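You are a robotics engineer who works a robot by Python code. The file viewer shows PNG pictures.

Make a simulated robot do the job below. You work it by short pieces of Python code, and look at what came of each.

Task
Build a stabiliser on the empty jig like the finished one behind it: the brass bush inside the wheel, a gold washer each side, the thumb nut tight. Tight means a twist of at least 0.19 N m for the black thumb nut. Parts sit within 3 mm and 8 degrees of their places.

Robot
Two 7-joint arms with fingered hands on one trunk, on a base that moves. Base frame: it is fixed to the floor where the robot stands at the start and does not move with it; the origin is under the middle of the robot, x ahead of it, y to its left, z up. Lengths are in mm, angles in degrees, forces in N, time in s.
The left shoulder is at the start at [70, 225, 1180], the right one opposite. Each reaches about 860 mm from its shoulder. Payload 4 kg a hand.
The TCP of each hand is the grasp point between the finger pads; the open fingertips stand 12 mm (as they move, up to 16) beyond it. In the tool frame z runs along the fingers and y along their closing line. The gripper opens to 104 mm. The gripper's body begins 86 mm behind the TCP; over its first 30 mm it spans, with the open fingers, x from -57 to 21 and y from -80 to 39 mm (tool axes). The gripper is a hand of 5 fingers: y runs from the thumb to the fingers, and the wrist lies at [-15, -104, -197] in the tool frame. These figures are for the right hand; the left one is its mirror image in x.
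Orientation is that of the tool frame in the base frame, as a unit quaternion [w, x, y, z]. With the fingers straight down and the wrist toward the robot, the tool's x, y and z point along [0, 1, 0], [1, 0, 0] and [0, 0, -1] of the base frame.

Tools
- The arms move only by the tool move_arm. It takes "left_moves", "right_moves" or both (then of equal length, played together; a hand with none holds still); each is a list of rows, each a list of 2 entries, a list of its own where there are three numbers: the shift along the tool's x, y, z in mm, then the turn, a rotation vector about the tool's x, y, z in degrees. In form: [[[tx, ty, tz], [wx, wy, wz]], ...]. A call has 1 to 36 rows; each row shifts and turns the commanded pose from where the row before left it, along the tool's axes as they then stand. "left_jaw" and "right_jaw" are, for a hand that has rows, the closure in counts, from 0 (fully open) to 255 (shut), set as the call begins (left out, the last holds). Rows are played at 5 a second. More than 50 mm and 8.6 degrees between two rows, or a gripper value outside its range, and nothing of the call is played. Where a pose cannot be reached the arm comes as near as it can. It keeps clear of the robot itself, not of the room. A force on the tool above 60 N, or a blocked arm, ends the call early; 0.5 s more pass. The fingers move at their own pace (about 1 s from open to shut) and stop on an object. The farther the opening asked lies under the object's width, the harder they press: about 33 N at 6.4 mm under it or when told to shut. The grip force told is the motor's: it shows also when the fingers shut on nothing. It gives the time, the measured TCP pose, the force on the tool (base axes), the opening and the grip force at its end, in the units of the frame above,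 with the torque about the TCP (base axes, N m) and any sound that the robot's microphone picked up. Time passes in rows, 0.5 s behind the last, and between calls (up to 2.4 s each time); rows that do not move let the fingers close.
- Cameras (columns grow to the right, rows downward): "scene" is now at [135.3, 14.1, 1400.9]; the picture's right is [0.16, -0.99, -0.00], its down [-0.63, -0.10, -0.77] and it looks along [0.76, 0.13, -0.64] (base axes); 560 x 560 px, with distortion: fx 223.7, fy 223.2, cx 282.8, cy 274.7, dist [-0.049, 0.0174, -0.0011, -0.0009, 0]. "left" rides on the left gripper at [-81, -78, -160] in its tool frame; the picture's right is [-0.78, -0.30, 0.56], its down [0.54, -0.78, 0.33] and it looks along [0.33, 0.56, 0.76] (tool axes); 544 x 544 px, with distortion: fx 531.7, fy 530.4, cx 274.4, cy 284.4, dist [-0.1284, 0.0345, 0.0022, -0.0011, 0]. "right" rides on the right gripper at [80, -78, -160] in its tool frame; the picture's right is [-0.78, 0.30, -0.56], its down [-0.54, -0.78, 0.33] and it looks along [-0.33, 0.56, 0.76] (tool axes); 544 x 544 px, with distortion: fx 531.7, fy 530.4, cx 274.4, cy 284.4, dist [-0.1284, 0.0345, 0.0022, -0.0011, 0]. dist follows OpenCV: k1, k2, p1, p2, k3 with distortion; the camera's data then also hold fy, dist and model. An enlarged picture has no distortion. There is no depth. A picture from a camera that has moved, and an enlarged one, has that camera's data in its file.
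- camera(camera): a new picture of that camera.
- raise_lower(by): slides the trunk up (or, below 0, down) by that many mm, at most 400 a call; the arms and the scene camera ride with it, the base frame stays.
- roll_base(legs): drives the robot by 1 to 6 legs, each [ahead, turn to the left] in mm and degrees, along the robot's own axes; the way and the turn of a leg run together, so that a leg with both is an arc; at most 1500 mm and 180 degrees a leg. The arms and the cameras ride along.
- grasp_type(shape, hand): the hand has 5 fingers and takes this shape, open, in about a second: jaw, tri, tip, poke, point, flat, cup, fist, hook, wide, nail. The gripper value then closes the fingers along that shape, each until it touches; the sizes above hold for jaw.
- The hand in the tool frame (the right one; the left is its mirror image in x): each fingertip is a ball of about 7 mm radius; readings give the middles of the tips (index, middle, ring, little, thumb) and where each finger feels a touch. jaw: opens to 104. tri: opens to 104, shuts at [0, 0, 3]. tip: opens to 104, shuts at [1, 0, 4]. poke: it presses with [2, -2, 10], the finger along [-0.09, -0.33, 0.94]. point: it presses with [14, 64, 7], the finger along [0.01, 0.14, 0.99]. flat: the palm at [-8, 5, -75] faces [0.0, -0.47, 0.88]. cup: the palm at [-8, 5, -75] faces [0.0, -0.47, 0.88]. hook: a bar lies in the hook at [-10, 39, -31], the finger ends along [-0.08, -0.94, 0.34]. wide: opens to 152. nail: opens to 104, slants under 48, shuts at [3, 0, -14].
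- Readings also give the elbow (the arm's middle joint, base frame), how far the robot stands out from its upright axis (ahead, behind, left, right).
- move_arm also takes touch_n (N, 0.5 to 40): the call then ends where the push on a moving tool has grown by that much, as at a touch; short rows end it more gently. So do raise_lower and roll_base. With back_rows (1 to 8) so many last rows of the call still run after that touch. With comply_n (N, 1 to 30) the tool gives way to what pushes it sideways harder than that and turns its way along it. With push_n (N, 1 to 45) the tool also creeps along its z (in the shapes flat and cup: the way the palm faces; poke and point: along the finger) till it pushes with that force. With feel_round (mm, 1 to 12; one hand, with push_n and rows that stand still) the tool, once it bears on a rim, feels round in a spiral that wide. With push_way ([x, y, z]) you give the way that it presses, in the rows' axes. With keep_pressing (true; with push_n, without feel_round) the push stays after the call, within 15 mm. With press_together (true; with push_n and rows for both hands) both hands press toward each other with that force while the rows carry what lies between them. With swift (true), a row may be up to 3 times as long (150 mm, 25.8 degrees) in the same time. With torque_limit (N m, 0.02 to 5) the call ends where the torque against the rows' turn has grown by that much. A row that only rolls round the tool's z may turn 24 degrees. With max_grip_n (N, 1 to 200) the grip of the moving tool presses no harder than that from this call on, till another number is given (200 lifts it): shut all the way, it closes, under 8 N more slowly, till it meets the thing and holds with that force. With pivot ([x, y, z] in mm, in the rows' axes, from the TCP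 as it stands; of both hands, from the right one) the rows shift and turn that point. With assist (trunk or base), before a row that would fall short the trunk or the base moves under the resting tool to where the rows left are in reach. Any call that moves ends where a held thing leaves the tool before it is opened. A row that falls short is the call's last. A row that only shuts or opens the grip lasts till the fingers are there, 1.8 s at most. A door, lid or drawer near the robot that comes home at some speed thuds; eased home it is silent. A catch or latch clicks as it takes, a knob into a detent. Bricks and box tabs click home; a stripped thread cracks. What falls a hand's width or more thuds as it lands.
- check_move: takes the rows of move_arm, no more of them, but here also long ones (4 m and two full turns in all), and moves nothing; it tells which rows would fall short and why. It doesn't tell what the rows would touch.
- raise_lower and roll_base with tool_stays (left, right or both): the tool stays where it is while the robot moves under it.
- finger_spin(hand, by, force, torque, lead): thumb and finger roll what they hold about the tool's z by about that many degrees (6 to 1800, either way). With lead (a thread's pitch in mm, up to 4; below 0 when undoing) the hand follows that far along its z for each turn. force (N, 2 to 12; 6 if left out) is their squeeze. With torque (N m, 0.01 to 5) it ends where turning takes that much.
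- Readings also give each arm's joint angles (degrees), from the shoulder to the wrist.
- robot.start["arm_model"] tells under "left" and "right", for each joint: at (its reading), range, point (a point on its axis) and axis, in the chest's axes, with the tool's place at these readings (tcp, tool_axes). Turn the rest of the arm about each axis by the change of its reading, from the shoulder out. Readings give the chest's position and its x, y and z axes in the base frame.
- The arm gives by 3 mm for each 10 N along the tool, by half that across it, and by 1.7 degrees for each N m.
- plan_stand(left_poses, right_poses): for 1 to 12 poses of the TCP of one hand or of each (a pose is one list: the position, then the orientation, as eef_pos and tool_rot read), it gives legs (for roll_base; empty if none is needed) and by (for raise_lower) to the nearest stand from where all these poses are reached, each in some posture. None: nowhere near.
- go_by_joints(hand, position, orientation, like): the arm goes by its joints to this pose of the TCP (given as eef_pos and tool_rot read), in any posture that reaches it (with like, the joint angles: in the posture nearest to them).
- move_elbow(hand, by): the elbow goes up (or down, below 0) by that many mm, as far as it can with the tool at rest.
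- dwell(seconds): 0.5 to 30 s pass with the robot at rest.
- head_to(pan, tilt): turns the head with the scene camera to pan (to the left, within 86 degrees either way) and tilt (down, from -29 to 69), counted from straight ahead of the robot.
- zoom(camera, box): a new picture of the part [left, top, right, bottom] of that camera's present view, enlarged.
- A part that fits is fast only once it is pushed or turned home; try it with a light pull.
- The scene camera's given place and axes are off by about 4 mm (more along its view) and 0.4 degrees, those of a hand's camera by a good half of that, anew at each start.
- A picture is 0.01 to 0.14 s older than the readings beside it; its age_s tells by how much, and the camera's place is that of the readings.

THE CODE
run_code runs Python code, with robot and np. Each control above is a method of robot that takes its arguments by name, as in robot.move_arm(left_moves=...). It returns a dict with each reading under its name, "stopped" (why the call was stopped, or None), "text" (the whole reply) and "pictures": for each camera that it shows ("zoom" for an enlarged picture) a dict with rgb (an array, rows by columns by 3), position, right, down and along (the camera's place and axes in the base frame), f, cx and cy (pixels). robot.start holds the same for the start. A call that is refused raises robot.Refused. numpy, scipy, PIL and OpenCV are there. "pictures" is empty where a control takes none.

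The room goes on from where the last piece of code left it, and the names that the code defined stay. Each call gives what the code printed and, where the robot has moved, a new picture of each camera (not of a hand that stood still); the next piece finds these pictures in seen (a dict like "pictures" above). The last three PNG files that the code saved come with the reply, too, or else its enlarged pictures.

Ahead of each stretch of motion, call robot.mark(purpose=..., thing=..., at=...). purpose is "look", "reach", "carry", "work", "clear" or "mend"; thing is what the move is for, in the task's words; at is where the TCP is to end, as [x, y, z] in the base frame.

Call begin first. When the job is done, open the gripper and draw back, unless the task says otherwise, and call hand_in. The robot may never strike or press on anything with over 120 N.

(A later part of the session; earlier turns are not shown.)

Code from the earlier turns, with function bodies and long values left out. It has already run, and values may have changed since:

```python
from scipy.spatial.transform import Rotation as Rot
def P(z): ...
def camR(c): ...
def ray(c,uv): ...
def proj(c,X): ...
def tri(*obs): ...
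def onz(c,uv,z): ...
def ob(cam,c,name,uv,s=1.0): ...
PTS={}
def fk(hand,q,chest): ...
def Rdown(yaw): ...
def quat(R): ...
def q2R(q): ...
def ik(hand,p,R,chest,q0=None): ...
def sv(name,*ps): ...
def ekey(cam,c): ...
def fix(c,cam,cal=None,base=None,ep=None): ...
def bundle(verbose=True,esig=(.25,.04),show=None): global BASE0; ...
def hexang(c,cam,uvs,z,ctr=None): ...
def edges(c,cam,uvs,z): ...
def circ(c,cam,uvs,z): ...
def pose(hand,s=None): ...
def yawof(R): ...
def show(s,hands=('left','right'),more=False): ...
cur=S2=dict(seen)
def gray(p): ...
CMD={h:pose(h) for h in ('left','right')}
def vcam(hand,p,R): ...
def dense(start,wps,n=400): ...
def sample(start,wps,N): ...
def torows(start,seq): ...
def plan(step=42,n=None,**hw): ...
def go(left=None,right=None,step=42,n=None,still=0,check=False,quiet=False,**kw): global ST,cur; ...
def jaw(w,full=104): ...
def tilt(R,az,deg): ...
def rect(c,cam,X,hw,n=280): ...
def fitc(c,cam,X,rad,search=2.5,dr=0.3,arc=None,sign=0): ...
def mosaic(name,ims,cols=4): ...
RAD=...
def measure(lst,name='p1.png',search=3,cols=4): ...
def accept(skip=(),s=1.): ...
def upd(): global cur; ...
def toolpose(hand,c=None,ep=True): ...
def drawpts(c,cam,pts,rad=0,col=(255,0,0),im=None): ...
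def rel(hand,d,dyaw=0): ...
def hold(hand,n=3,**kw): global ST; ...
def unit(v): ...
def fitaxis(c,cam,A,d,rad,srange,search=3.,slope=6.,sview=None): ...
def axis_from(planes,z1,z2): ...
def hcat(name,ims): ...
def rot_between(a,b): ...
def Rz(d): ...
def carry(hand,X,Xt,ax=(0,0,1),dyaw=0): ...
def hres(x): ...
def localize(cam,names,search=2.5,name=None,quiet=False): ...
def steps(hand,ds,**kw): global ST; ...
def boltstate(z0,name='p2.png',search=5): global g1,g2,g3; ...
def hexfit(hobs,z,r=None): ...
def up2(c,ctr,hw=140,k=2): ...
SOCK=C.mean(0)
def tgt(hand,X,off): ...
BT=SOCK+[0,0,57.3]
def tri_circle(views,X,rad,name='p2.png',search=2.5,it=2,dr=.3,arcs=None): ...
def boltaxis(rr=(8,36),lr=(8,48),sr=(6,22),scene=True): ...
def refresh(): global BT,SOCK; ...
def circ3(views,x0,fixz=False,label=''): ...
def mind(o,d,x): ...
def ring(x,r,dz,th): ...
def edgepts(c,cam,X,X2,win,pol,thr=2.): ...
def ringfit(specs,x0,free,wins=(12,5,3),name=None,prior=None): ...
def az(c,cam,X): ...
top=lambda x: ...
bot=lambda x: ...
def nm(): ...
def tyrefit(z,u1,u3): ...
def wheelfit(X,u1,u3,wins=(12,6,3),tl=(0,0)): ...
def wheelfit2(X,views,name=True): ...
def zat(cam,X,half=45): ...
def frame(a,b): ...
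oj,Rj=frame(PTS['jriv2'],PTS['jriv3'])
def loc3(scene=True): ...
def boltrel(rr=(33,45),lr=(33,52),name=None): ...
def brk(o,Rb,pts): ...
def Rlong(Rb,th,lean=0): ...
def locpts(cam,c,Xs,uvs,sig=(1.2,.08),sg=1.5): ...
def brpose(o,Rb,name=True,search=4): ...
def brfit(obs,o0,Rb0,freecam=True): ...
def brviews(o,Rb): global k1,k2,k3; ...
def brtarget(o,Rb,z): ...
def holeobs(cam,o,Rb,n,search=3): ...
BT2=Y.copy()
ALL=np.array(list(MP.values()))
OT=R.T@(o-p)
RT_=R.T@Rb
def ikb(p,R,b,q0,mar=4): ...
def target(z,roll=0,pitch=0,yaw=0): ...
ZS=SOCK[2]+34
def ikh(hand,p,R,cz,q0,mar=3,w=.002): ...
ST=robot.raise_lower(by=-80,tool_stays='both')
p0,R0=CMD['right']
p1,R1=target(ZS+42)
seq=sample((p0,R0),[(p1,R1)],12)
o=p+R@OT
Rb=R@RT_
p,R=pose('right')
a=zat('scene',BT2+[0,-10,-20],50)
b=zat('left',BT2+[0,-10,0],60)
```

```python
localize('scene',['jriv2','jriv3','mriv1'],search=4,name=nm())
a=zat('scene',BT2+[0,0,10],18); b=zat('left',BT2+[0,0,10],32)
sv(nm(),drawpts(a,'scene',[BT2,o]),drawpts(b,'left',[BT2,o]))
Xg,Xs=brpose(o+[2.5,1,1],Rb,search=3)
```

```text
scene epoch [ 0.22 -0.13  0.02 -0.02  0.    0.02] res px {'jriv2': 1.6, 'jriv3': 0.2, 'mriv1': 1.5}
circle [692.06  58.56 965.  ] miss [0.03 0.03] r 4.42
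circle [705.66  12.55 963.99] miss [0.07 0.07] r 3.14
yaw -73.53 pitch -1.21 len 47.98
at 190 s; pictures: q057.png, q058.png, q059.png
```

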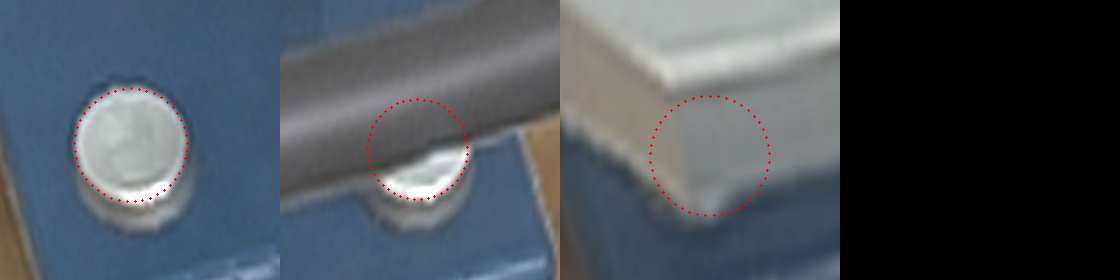

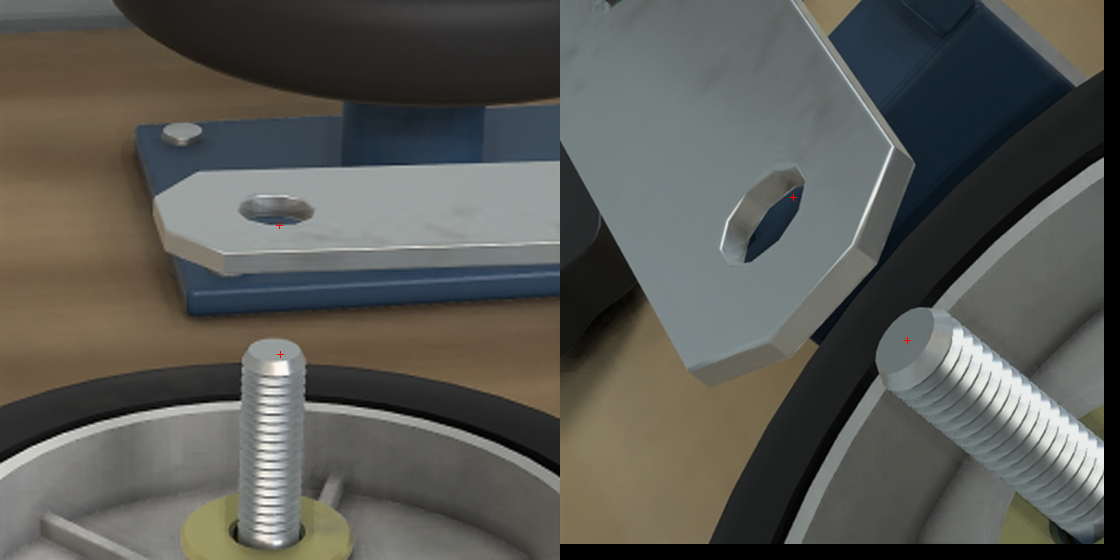

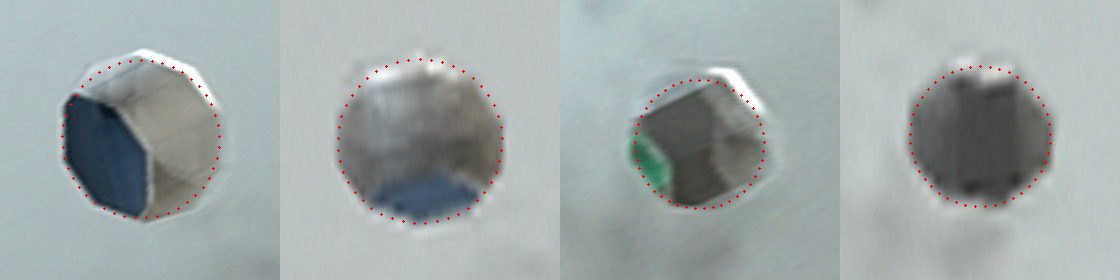

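```python
Bt,e=tri((fix(a,'scene'),(273.5,351.5)),(fix(b,'left'),(347,342))); print('bolt top',Bt,e)
Hh,e=tri((fix(a,'scene'),(276.3,210)),(fix(b,'left'),(202.5,215))); print('hole',Hh,e)
Bc,ims=tri_circle([(a,'scene'),(b,'left')],Bt,3.0,search=1); mosaic(nm(),ims)
d=Bt-Hh; print(d)
p,R=CMD['right']
go(right=[(p+[d[0],d[1],-12],R),(p+[d[0],d[1],-43],R)],check=True)
pm,Rm_=pose('right')
for dz in (0,-20,-43):
    q,e,pts=ikh('right',pm+[d[0],d[1],dz],Rm_,908,np.array(ST['right_joint angles']),mar=0,w=.02); print(q.round(1),e,pts[3].round(0))
for mar in (2,4,6):
    q,e,pts=ikh('right',pm+[d[0],d[1],-43],Rm_,908,np.array(ST['right_joint angles']),mar=mar,w=.02); print(mar,q.round(1),e,pts[3].round(0))
```

```text
bolt top [692.8   58.42 946.42] [0.02 0.02]
hole [692.1   58.51 964.95] [0.05 0.05]
circle [692.84  58.36 946.69] miss [0.04 0.04] r 3.19
[  0.7   -0.1  -18.53]
2 rows every row is in reach
right fingertips at the last pose, as now bent (base frame): [[720.0, -34.0, 942.0], [671.0, -60.0, 968.0], [668.0, -78.0, 966.0], [665.0, -90.0, 963.0], [718.0, -22.0, 953.0]]
[ 150.6   18.1 -135.8  132.3 -163.7   78.7  -30.4] 0.0001580350197264602 [ 416. -314. 1178.]
[ 153.8    9.9 -142.8  133.1 -164.    79.5  -19.4] 0.03133258149973616 [ 407. -270. 1195.]
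[ 153.6    3.2 -147.   133.7 -164.    82.1  -11.6] 0.7567169413711258 [ 409. -233. 1196.]
2 [ 152.9    4.2 -145.   133.5 -162.    82.6  -14.1] 4.706533106026448 [ 412. -238. 1194.]
4 [ 152.3    5.2 -143.   133.2 -160.    83.   -16.6] 8.710999133999469 [ 415. -243. 1192.]
6 [ 151.6    6.1 -141.   132.9 -158.    83.4  -19. ] 12.772798971141665 [ 418. -248. 1190.]
at 190 s; pictures: scene, q060.png
```

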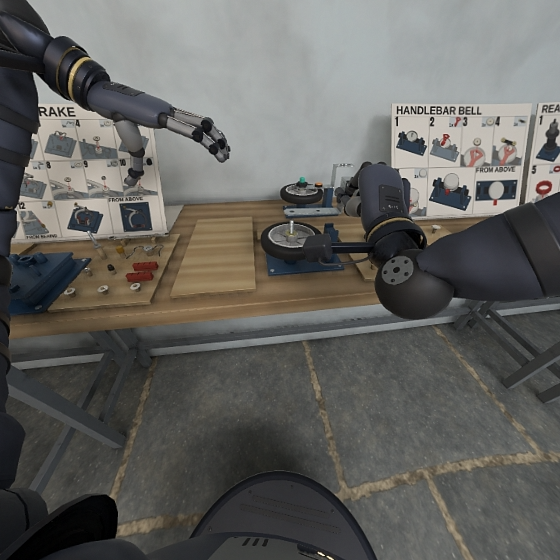

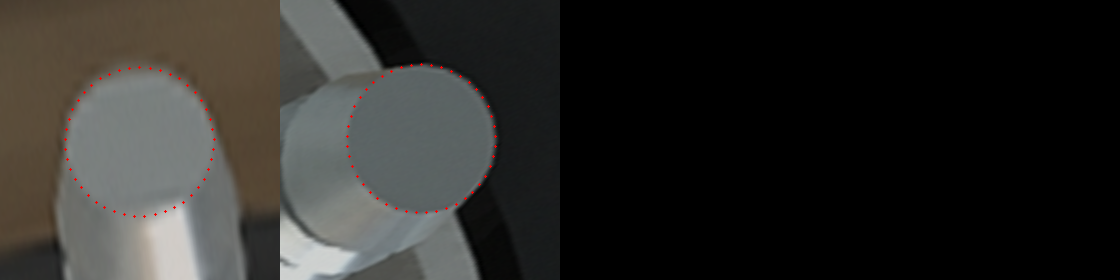

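```python
pm,Rm2=pose('right')
robot.mark(purpose='carry',thing='bracket',at=(pm+[0,0,-42]).round(0).tolist())
ST=robot.raise_lower(by=-23,tool_stays='left',touch_n=3); show(ST,more=True); print(ST['chest position'])
upd()
a=zat('scene',BT2+[0,-30,0],45); b=zat('left',BT2+[0,-25,0],65); sv(nm(),a,b,cur['right'])
```

```text
t 192.6 stopped the arm was blocked (left forearm on something outside, left, 0.88 m up); the commanded pose is now the measured one
left [ 660.8  246.1 1026.3] yaw -82.21 zaxis [  9.14 -12.4 ] F [-0.3, 0.8, 0.1] T [0.01, -0.03, 0.02] w 151.7 gf 0.0
  tips [[-5.2, 82.5, -15.3], [11.5, 82.4, -12.9], [27.4, 82.9, -16.7], [44.8, 76.3, -35.5], [-0.5, -84.4, -14.4]] q [101.7, 51.7, -47.3, 80.1, 122.0, -98.6, -34.6] elbow [456.5, 473.9, 948.6]
right [721.5 -36.  970.7] yaw -10.80 zaxis [49.84 14.86] F [-0.4, -0.4, -0.9] T [-0.04, 0.0, 0.01] w 0.0 gf 19.8
  tips [[3.2, -4.8, 1.1], [-8.7, -1.5, -59.4], [-25.1, -4.2, -65.5], [-36.6, -5.4, -70.2], [16.9, 3.1, -2.7]] q [151.4, 16.2, -137.3, 131.9, -164.0, 78.6, -28.1] elbow [413.1, -304.8, 1166.3]
  > right_touch: [[9.3, 3.0, -13.6], -, -, -, [11.9, -1.1, -9.2]]
  > the left forearm leant on something, up to 62 N
  > hardest press of base, trunk or arm so far: 58 N
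  > stops so far: 1
  > stopped: the arm was blocked (left forearm on something outside, left, 0.88 m up); the commanded pose is now the measured one
[176.8, -0.2, 892.3]
at 193 s; hardest press of base, trunk or arm so far: 58 N; pictures: scene, right, left, q061.png
```

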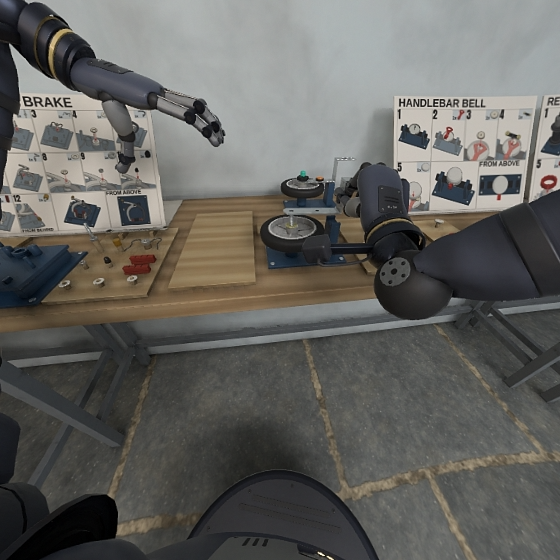

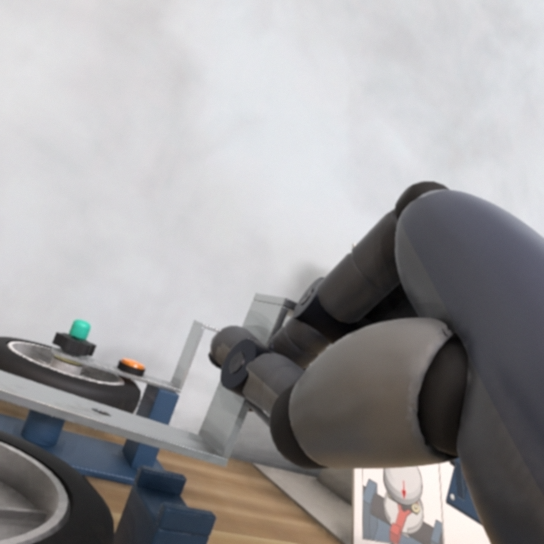

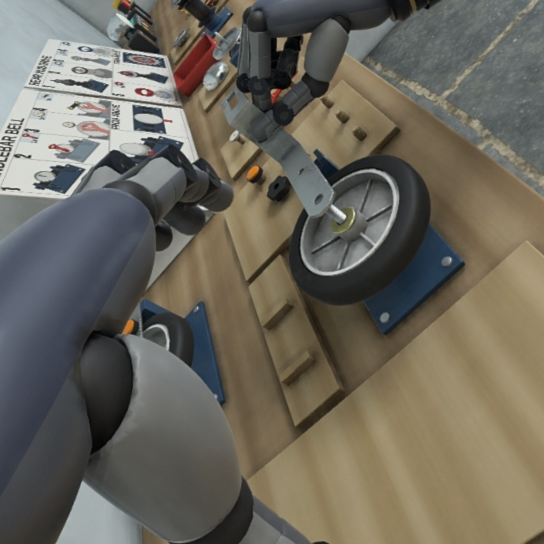

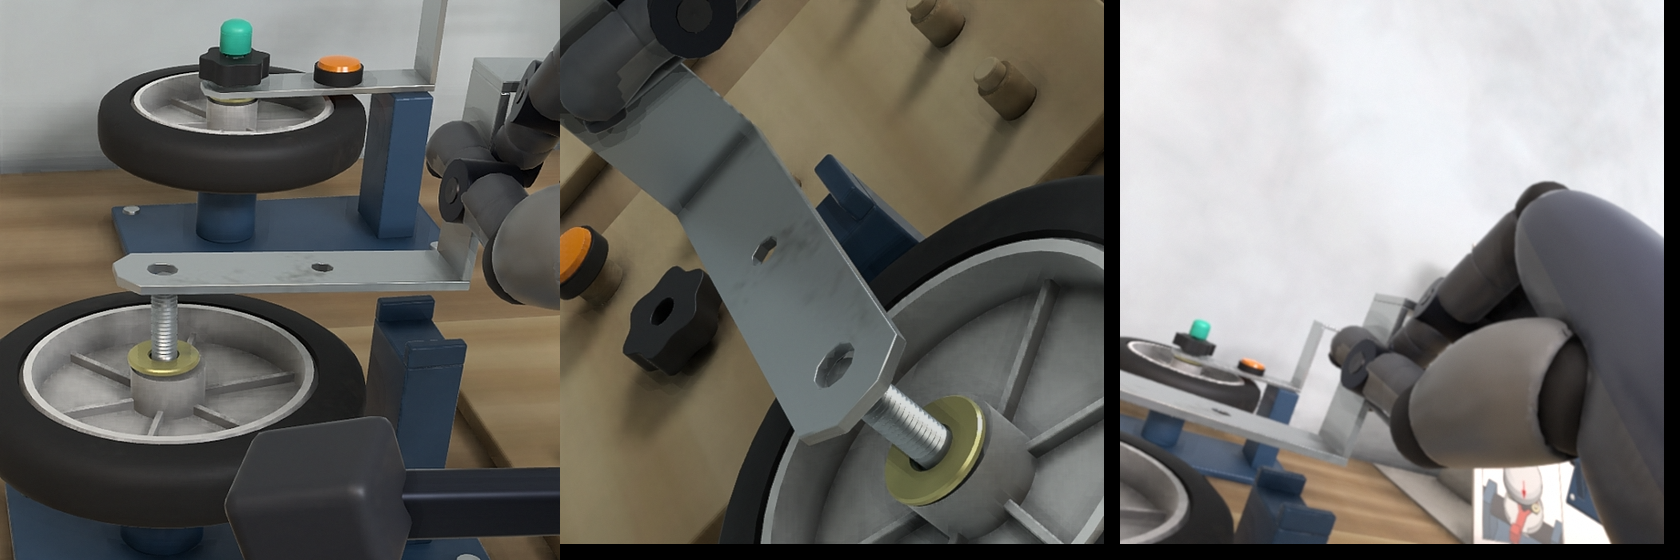

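```python
robot.mark(purpose='mend',thing='left elbow off the bench',at=[661,246,1026])
ST=robot.move_elbow(hand='left',by=110); show(ST,more=True); print(ST['chest position'])
upd(); CMD['right']=pose('right'); CMD['left']=pose('left')
z=P(robot.zoom(camera='scene',box=[0,170,190,360]))
a=zat('scene',BT2+[0,0,0],18); b=zat('left',BT2+[0,0,0],32); sv(nm(),z,a,b)
```

```text
t 194.7 stopped None
left [ 660.7  246.  1026.4] yaw -82.32 zaxis [  9.12 -12.3 ] F [1.0, 0.3, 0.2] T [0.02, 0.03, 0.03] w 151.7 gf 0.1
  tips [[-5.2, 82.5, -15.3], [11.5, 82.4, -12.9], [27.4, 82.9, -16.7], [44.8, 76.3, -35.5], [-0.5, -84.4, -14.4]] q [147.6, 54.9, -120.0, 80.0, 156.3, -79.6, -56.3] elbow [365.2, 487.6, 1056.1]
right [721.7 -36.  970.4] yaw -10.85 zaxis [49.8  14.93] F [-0.4, -0.1, -1.1] T [0.01, 0.04, 0.02] w 0.0 gf 19.9
  tips [[2.7, -5.1, -1.1], [-8.7, -1.5, -59.4], [-25.1, -4.2, -65.5], [-36.6, -5.4, -70.2], [16.9, 3.1, -2.7]] q [151.4, 16.2, -137.2, 131.9, -163.9, 78.5, -28.2] elbow [413.1, -304.8, 1166.3]
  > right_touch: [[9.0, 2.7, -14.0], -, -, -, [11.7, -1.7, -10.0]]
  > hardest press of base, trunk or arm so far: 58 N
  > stops so far: 1
[177.0, -1.9, 891.1]
at 195 s; hardest press of base, trunk or arm so far: 58 N; pictures: scene, q062.png
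```

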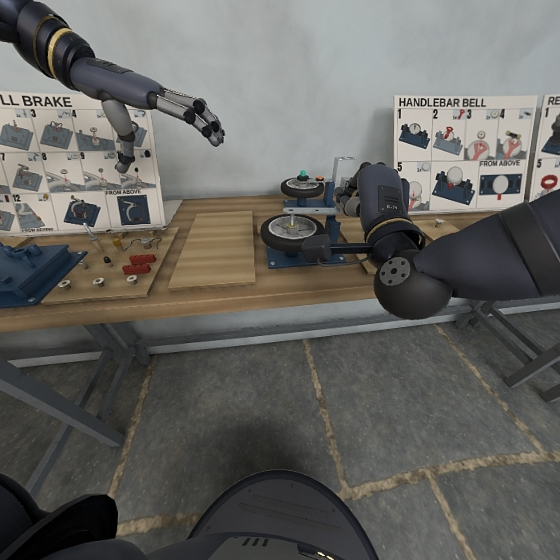

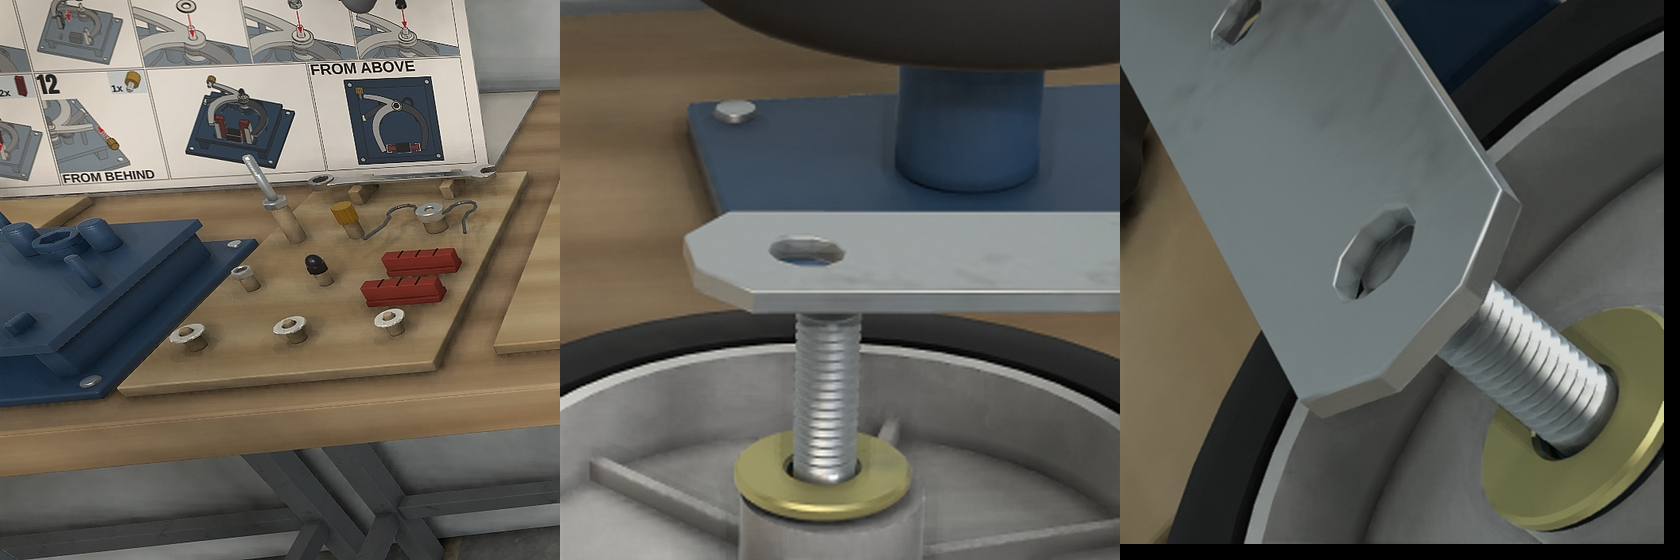

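```python
localize('left',['jriv1','jriv2','nut'],search=4)
localize('scene',['jriv2','mriv1'],search=5,name=nm())
Xg,Xs=brpose(np.array([695,60.5,949.]),Rb,search=3)
def boltax(name=None):
    pl=[];ims=[]
    for cam,r_,h in (('scene',(35,48),18),('left',(35,46),32)):
        c=zat(cam,SOCK+[0,0,45],h)
        a_,im=fitaxis(c,cam,np.array([*BT2[:2],SOCK[2]]),[0,0,1],3.9,[r_],sview=(22,75),search=2,slope=1); pl.append(a_); ims.append(im)
    if name: hcat(name,ims)
    return axis_from(pl,SOCK[2]+30,BT[2])
print(boltax(nm()))
```

```text
left epoch [ 0.34  0.73 -0.11  0.16 -0.    0.03] res px {'jriv1': 1.3, 'jriv2': 0.5, 'nut': 2.3}
scene epoch [-0.1  -0.11 -0.14 -0.05  0.04  0.03] res px {'jriv2': 1.3, 'mriv1': 4.6}
circle [692.01  61.1  949.81] miss [0.1 0.1] r 4.40
circle [704.19  17.69 949.69] miss [0.65 0.65] r 3.27
yaw -74.33 pitch -0.16 len 45.09
scene offset 0.72 slope -0.00 rad 3.96 n [-0.12  0.99  0.  ]
left offset 0.02 slope 0.00 rad 3.92 n [ 0.89  0.45 -0.  ]
axis [692.73  58.37 919.15] [692.73  58.37 946.45] tilt xy [ 0. -0.]
[array([692.73,  58.37, 919.15]), array([692.73,  58.37, 946.45])]
at 195 s; hardest press of base, trunk or arm so far: 58 N; pictures: q063.png, q064.png, q065.png
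```

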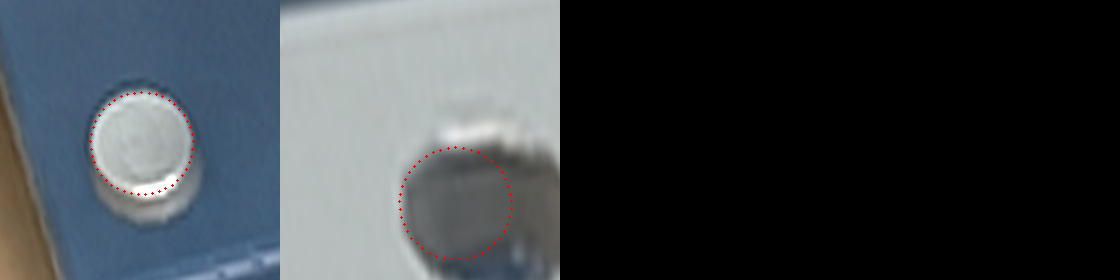

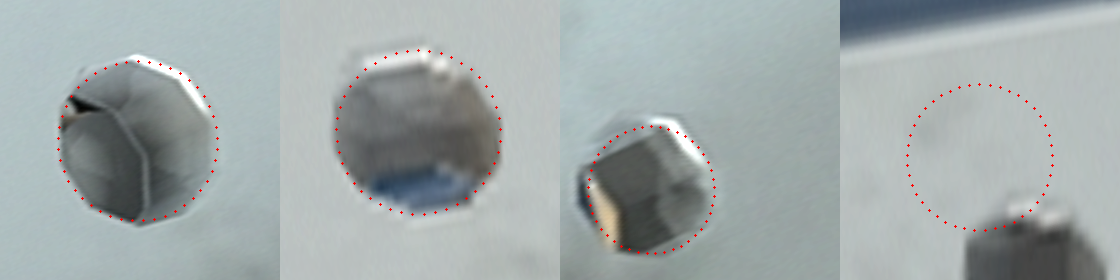

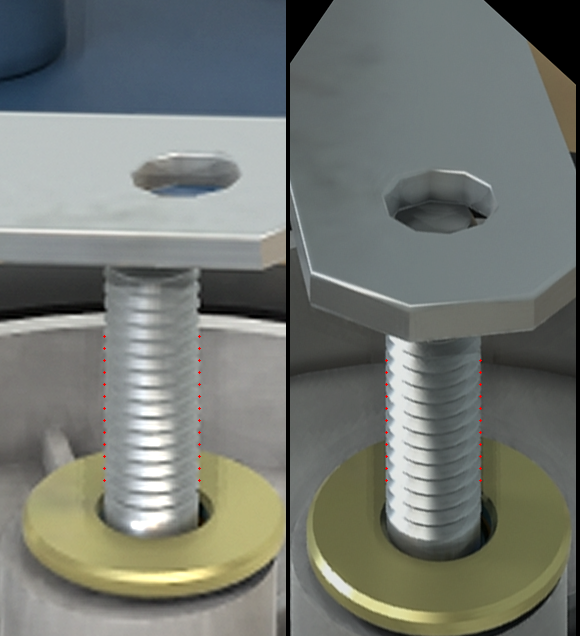

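```python
localize('scene',['jriv2'],search=5)
Bx=boltax()[1]
def brpose2(o,s0,search=3):
    Xg,i1=tri_circle([(zat('left',o,45),'left'),(zat('scene',o,20),'scene')],o,4.5,search=search)
    Xs,i2=tri_circle([(zat('left',s0,45),'left'),(zat('scene',s0,20),'scene')],s0,3.25,search=search)
    d=Xs-Xg; print('yaw %.2f pitch %.2f len %.2f'%(np.degrees(np.arctan2(d[1],d[0])),np.degrees(np.arcsin(d[2]/np.linalg.norm(d))),np.linalg.norm(d)))
    mosaic(nm(),i1+i2); return Xg,Xs
Xg,Xs=brpose2(Xg,np.array([706.5,15.2,946.5]))
print(Bx-Xg)
```

```text
scene epoch [-0.06 -0.09 -0.01 -0.01  0.   -0.  ] res px {'jriv2': 0.1}
scene offset 0.39 slope -0.00 rad 3.96 n [-0.12  0.99  0.  ]
left offset 0.02 slope -0.00 rad 3.92 n [ 0.89  0.45 -0.  ]
axis [692.89  58.05 919.15] [692.89  58.05 946.45] tilt xy [-0. -0.]
circle [692.19  60.7  949.41] miss [0.04 0.04] r 4.23
circle [705.84  14.78 947.02] miss [0.18 0.18] r 3.21
yaw -73.45 pitch -2.85 len 47.96
[ 0.69 -2.65 -2.95]
at 195 s; hardest press of base, trunk or arm so far: 58 N; pictures: q066.png
```

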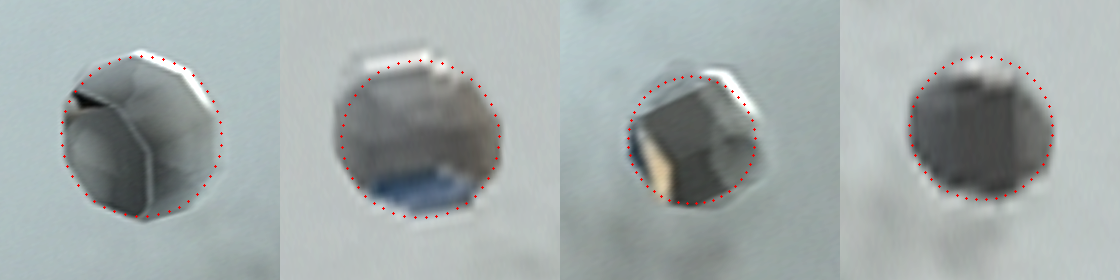

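```python
robot.mark(purpose='carry',thing='bracket',at=(CMD['right'][0]+[0.7,-2.4,-24]).round(0).tolist())
steps('right',[[.35,-1.2,0],[.35,-1.2,0],[0,0,0],[0,0,0]]); print(ST['right_joint angles'],ST['chest position'])
upd()
localize('left',['jriv1','jriv2','nut'],search=3); localize('scene',['jriv2'],search=5)
Bx=boltax()[1]
Xg,Xs=brpose2(Xg+[.7,-2.4,-1],Xs+[.7,-2.4,-.5])
print(Bx-Xg)
a=zat('scene',BT2+[0,0,0],18); b=zat('left',BT2+[0,0,0],32); sv(nm(),a,b)
```

```text
t 195.6 stopped None
right [720.7 -39.2 971.2] yaw -10.85 zaxis [49.8  14.93] F [0.1, 0.0, -0.8] T [-0.06, -0.04, -0.01] w 0.0 gf 20.0
  > left_mean force: [0.01, -0.33, 0.03]
  > right_mean force: [-0.21, 0.27, -0.94]
  > right_touch: [[8.8, 2.3, -13.8], -, -, -, [12.2, -0.9, -8.9]]
  > right joints allow a turn about the tool's z of: [280.0, 0.0]
  > hardest press of base, trunk or arm so far: 58 N
  > stops so far: 1
[153.2, 14.8, -139.4, 132.1, -164.0, 77.6, -25.6] [176.9, 0.4, 890.7]
left epoch [ 0.17  0.44 -0.03  0.1   0.01  0.03] res px {'jriv1': 0.9, 'jriv2': 0.5, 'nut': 2.3}
scene epoch [ 0.16 -0.03  0.01 -0.   -0.01 -0.  ] res px {'jriv2': 0.2}
scene offset 0.47 slope -0.00 rad 3.96 n [-0.12  0.99  0.  ]
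left offset -0.03 slope -0.00 rad 3.96 n [ 0.89  0.45 -0.  ]
axis [692.8   58.12 919.15] [692.8   58.12 946.45] tilt xy [-0. -0.]
circle [692.81  57.24 948.71] miss [0.05 0.05] r 4.38
circle [706.57  11.23 946.85] miss [0.12 0.12] r 3.14
yaw -73.35 pitch -2.22 len 48.06
[-0.    0.88 -2.26]
at 196 s; hardest press of base, trunk or arm so far: 58 N; pictures: scene, right, q067.png, q068.png
```

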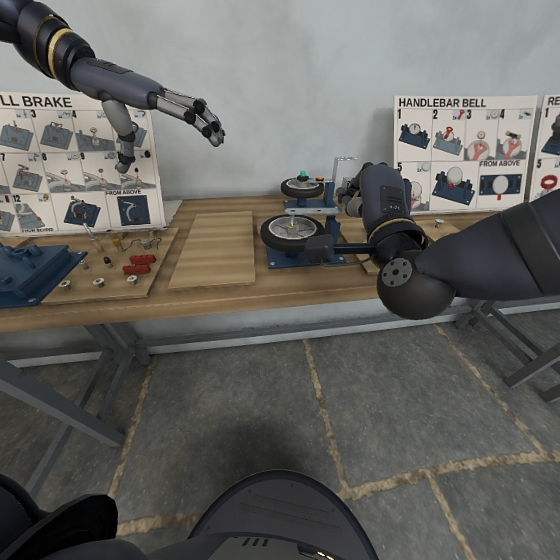

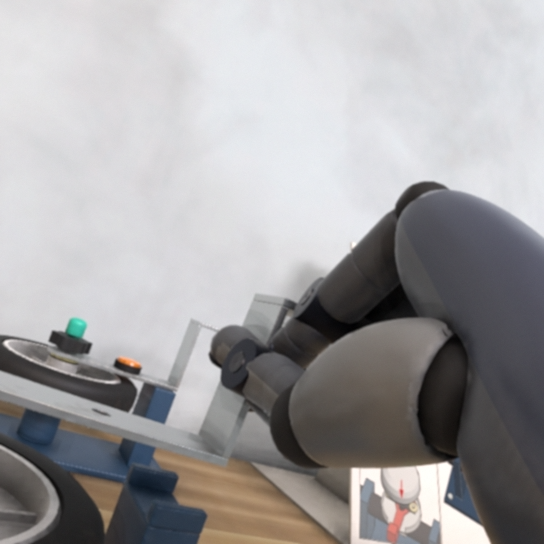

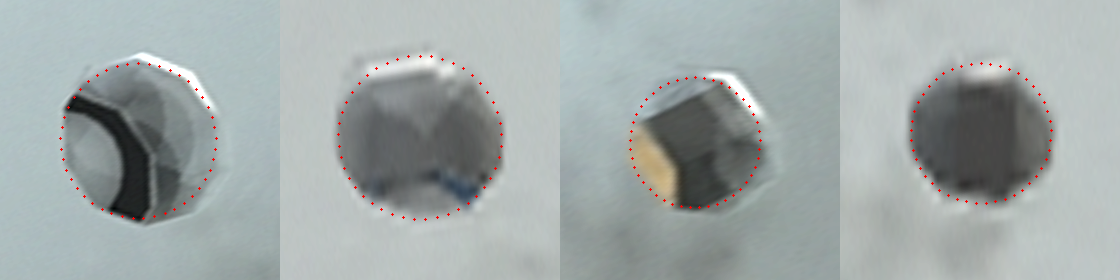

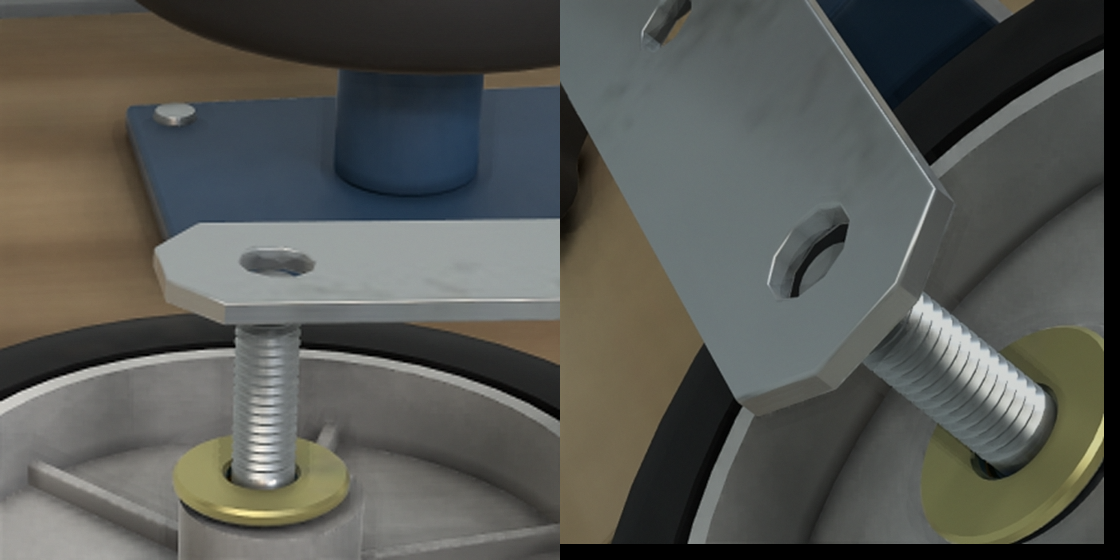

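```python
steps('right',[[0,.5,-1],[0,0,-2],[0,0,-2.5],[0,0,-2.5],[0,0,0],[0,0,0]],touch_n=4); print(ST['right_joint angles'],ST['chest position'])
upd()
localize('left',['jriv1','jriv2','nut'],search=3); localize('scene',['jriv2'],search=5)
a=zat('scene',BT2+[0,-30,-5],45); b=zat('left',BT2+[0,-25,-5],65); sv(nm(),a,b)
```

```text
t 197.0 stopped None
right [723.1 -38.  964. ] yaw -10.85 zaxis [49.8  14.93] F [0.6, -0.7, -0.9] T [-0.01, -0.03, 0.01] w 0.0 gf 20.1
  > left_mean force: [-0.01, 0.35, -0.28]
  > right_mean force: [0.02, -0.44, -1.1]
  > right_touch: [[9.8, 3.0, -14.2], -, -, -, [12.5, 0.0, -9.5]]
  > right joints allow a turn about the tool's z of: [280.0, 0.0]
  > hardest press of base, trunk or arm so far: 58 N
  > stops so far: 1
[154.4, 11.2, -142.1, 132.2, -163.9, 77.8, -21.1] [176.9, 0.4, 890.2]
left epoch [ 0.31  0.55 -0.09  0.12  0.    0.03] res px {'jriv1': 1.0, 'jriv2': 0.5, 'nut': 2.3}
scene epoch [ 0.07 -0.04  0.   -0.   -0.   -0.  ] res px {'jriv2': 0.1}
at 197 s; hardest press of base, trunk or arm so far: 58 N; pictures: scene, right, q069.png
```

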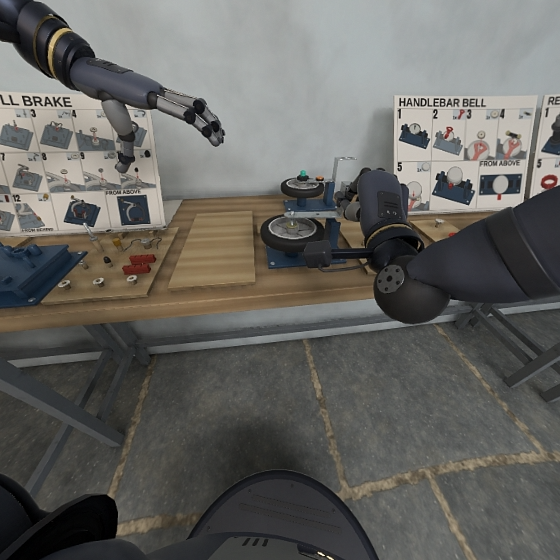

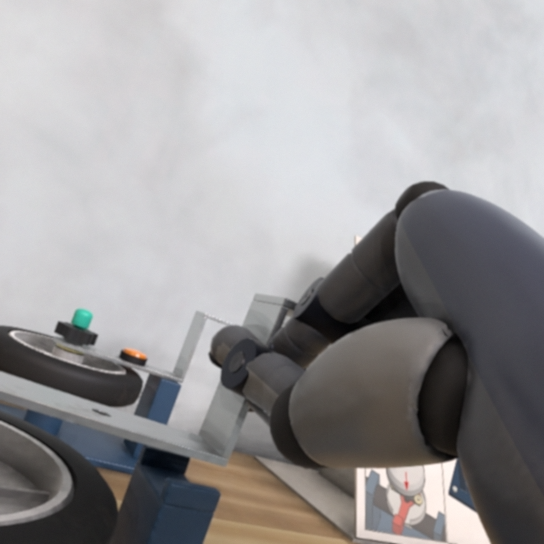

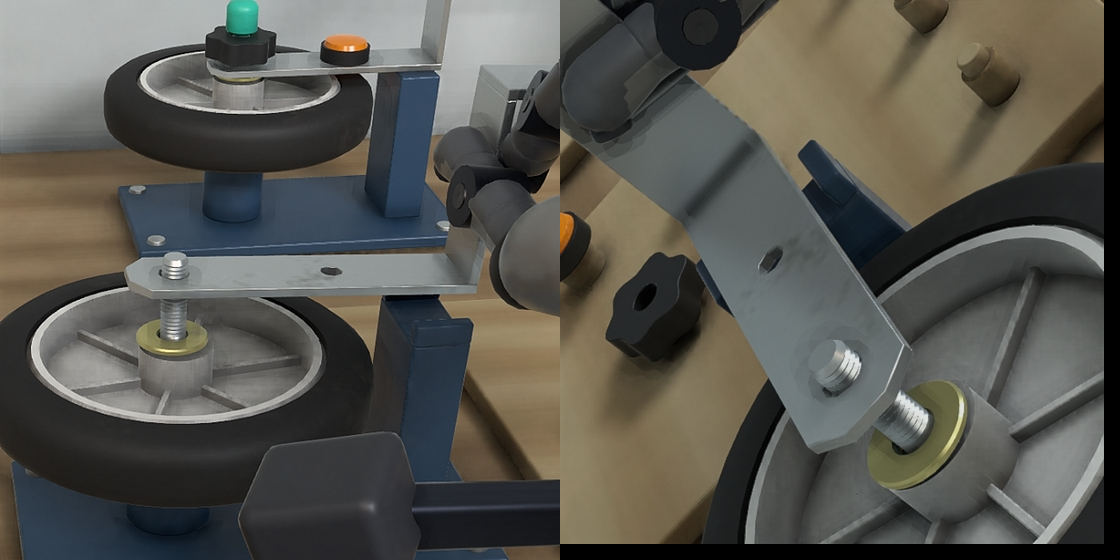

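```python
s0=Xs+[0.5,0.5,-8]
Xs,i2=tri_circle([(zat('left',s0,45),'left'),(zat('scene',s0,20),'scene')],s0,3.25,search=3)
Bx=np.array([692.8,58.15,0]); l=Rj.T@(Xs-Bx); print('small hole in jig frame',l, 'lateral at post',l[1]*80/48)
o=np.array([692.8,58.15,Xs[2]+1.5]); Rb=Rz(np.degrees(l[1]/48))@Rj@Rot.from_euler('y',1.8,degrees=True).as_matrix()
S0=np.array([692.8,58.2,0])
post=[S0+Rj@np.array([x,y,z]) for x in (70.5,88) for y in (-14,14) for z in (927,)]
a=zat('scene',o+Rb@[80,0,0],22); b=zat('left',o+Rb@[80,0,0],40); c=zat('right',o+Rb@[80,0,0],90)
sv(nm(),*[drawpts(k,cam,post,col=(0,255,0),im=drawpts(k,cam,brk(o,Rb,ALL))) for k,cam in ((a,'scene'),(b,'left'),(c,'right'))])
```

```text
circle [707.09  12.69 938.77] miss [0.1 0.1] r 3.05
small hole in jig frame [ 47.65   0.61 938.77] lateral at post 1.019094180250759
at 197 s; hardest press of base, trunk or arm so far: 58 N; pictures: q070.png
```

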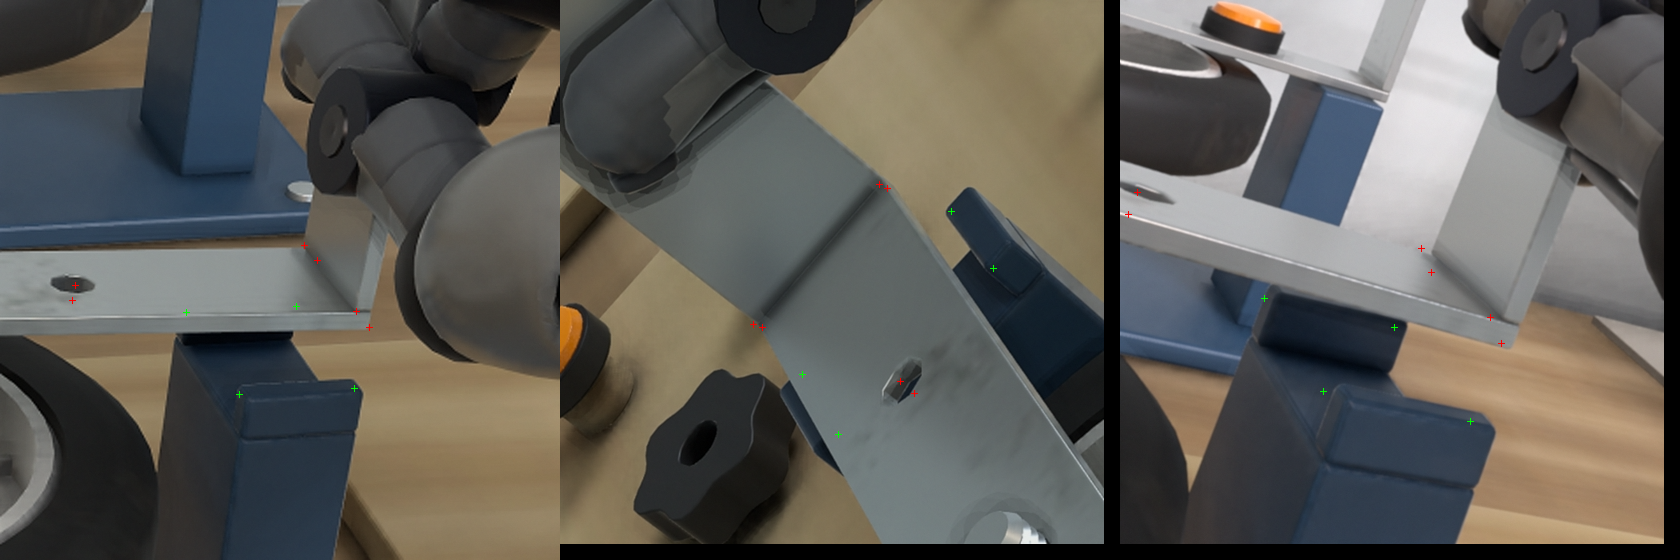

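```python
dy=Rj@np.array([0,-.9,0])
steps('right',[dy/2+[0,0,-3],dy/2+[0,0,-3],[0,0,-3],[0,0,-3],[0,0,-2],[0,0,-1.5],[0,0,0],[0,0,0]],touch_n=3); print(ST['right_joint angles'],ST['chest position'])
upd()
localize('left',['jriv1','jriv2','nut'],search=3); localize('scene',['jriv2'],search=5)
s0=Xs+[-0.5,0,-15]
Xs,i2=tri_circle([(zat('left',s0,45),'left'),(zat('scene',s0,20),'scene')],s0,3.25,search=3); print(Rj.T@(Xs-Bx))
a=zat('scene',BT2+[0,-40,-10],45); b=zat('left',BT2+[0,-35,-10],70); sv(nm(),a,b,zat('right',Xs+[10,-25,10],150))
```

```text
t 198.9 stopped stopped in row 7 (right hand): the force on the tool changed by as much as was asked; the commanded pose now lies on the row's line, as far along as the tool got
right [721.1 -36.1 949.6] yaw -10.82 zaxis [49.86 14.96] F [0.0, -0.3, 0.5] T [-0.01, 0.01, 0.0] w 0.0 gf 20.0
  > right_touch: [[9.3, 3.5, -13.9], [-10.4, 23.6, -21.7], -, -, [12.5, -0.3, -9.8]]
  > right joints allow a turn about the tool's z of: [280.0, 0.0]
  > hardest press of base, trunk or arm so far: 58 N
  > stops so far: 1
  > stopped in row 7 (right hand): the force on the tool changed by as much as was asked; the commanded pose now lies on the row's line, as far along as the tool got
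[156.1, 5.3, -146.2, 133.0, -163.9, 79.0, -13.6] [176.8, 0.4, 890.3]
left epoch [ 0.26  0.54 -0.06  0.12  0.    0.03] res px {'jriv1': 0.9, 'jriv2': 0.5, 'nut': 2.3}
scene epoch [ 0.11 -0.02  0.   -0.   -0.01 -0.  ] res px {'jriv2': 0.1}
circle [706.19  12.78 926.18] miss [0.06 0.06] r 3.14
[ 47.3   -0.23 926.18]
at 199 s; hardest press of base, trunk or arm so far: 58 N; pictures: scene, right, q071.png
```

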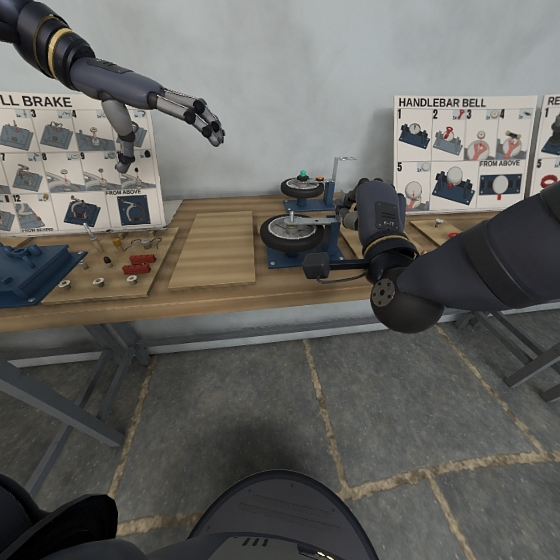

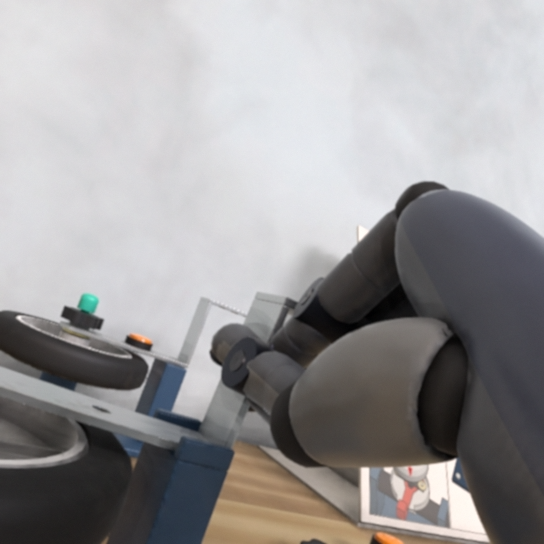

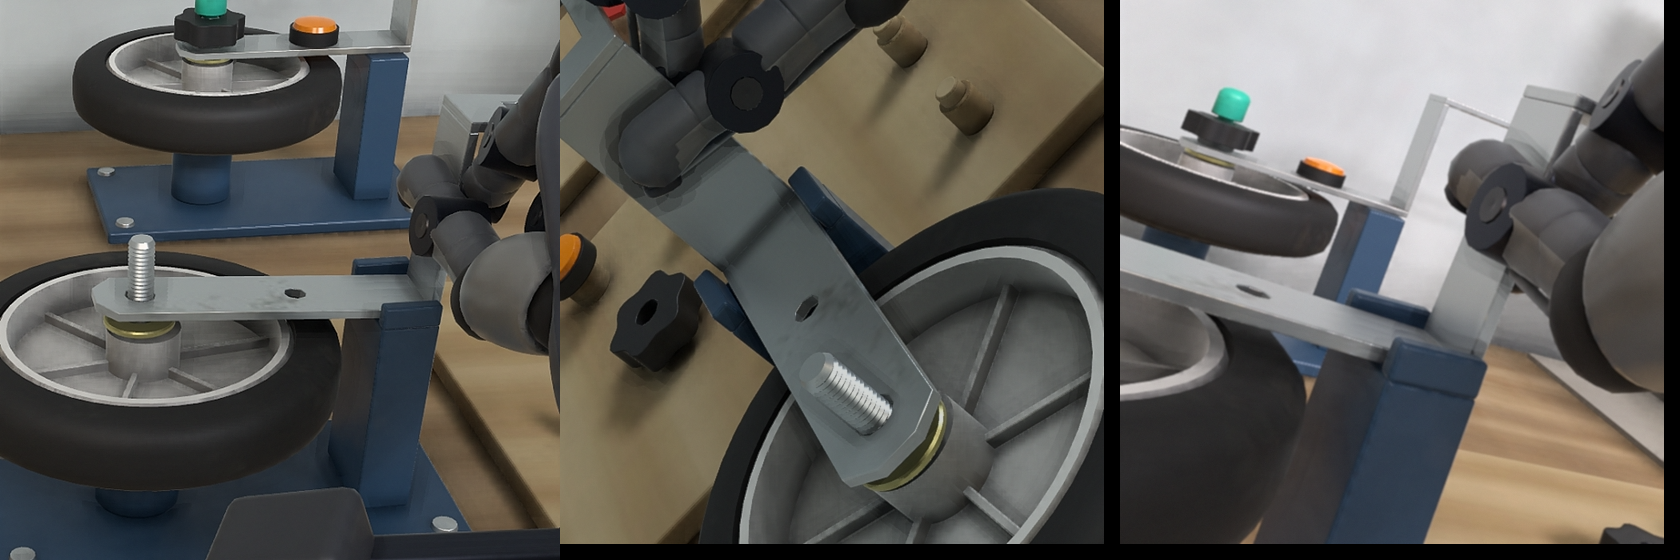

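```python
p0,R0=CMD['right']; cc=np.array([1,0,4.]); C0=p0+R0@cc
way=[((-3,-4.5,-1),8),((-6,-6.5,-1),16),((-8.5,-8,-1),24),((-10,-9,-1),32),((-10.5,-10,-1),40),((-10.5,-11,-1),46)]
seq=[]
for d,th in way:
    R=R0@Rz(th); seq.append((C0+Rj@np.array(d,float)-R@cc,R))
rows=torows((p0,R0),seq)+[[[0,0,0],[0,0,0]]]*1
print(robot.check_move(right_moves=rows)['text'])
robot.mark(purpose='clear',thing='bracket',at=seq[-1][0].round(0).tolist())
ST=robot.move_arm(right_moves=rows,right_jaw=jaw(5.5)); show(ST,('right',),more=True)
CMD['right']=seq[-1] if not ST['stopped'] else pose('right')
upd()
a=zat('scene',BT2+[0,-40,-10],45); b=zat('left',BT2+[0,-45,-5],80); sv(nm(),a,b,zat('right',Xs+[10,-25,10],150))
```

```text
every row is in reach
right fingertips at the last pose, as now bent (base frame): [[705.0, -24.0, 949.0], [653.0, -49.0, 966.0], [642.0, -59.0, 955.0], [636.0, -66.0, 946.0], [709.0, -23.0, 966.0]]
t 200.4 stopped None
right [704.9 -28.5 949.9] yaw -59.08 zaxis [49.83 14.84] F [-0.3, 0.7, -0.6] T [0.03, -0.03, -0.03] w 4.7 gf 0.1
  tips [[0.9, 9.4, 4.0], [-8.3, -4.2, -47.3], [-25.7, -7.3, -54.2], [-37.2, -8.2, -61.8], [0.6, -11.2, 3.3]] q [139.1, 11.8, -116.5, 125.4, -131.5, 100.1, -4.1] elbow [470.6, -275.0, 1134.3]
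  > right joints allow a turn about the tool's z of: [270.0, -50.0]
  > hardest press of base, trunk or arm so far: 58 N
  > stops so far: 1
at 201 s; hardest press of base, trunk or arm so far: 58 N; pictures: scene, right, q072.png
```

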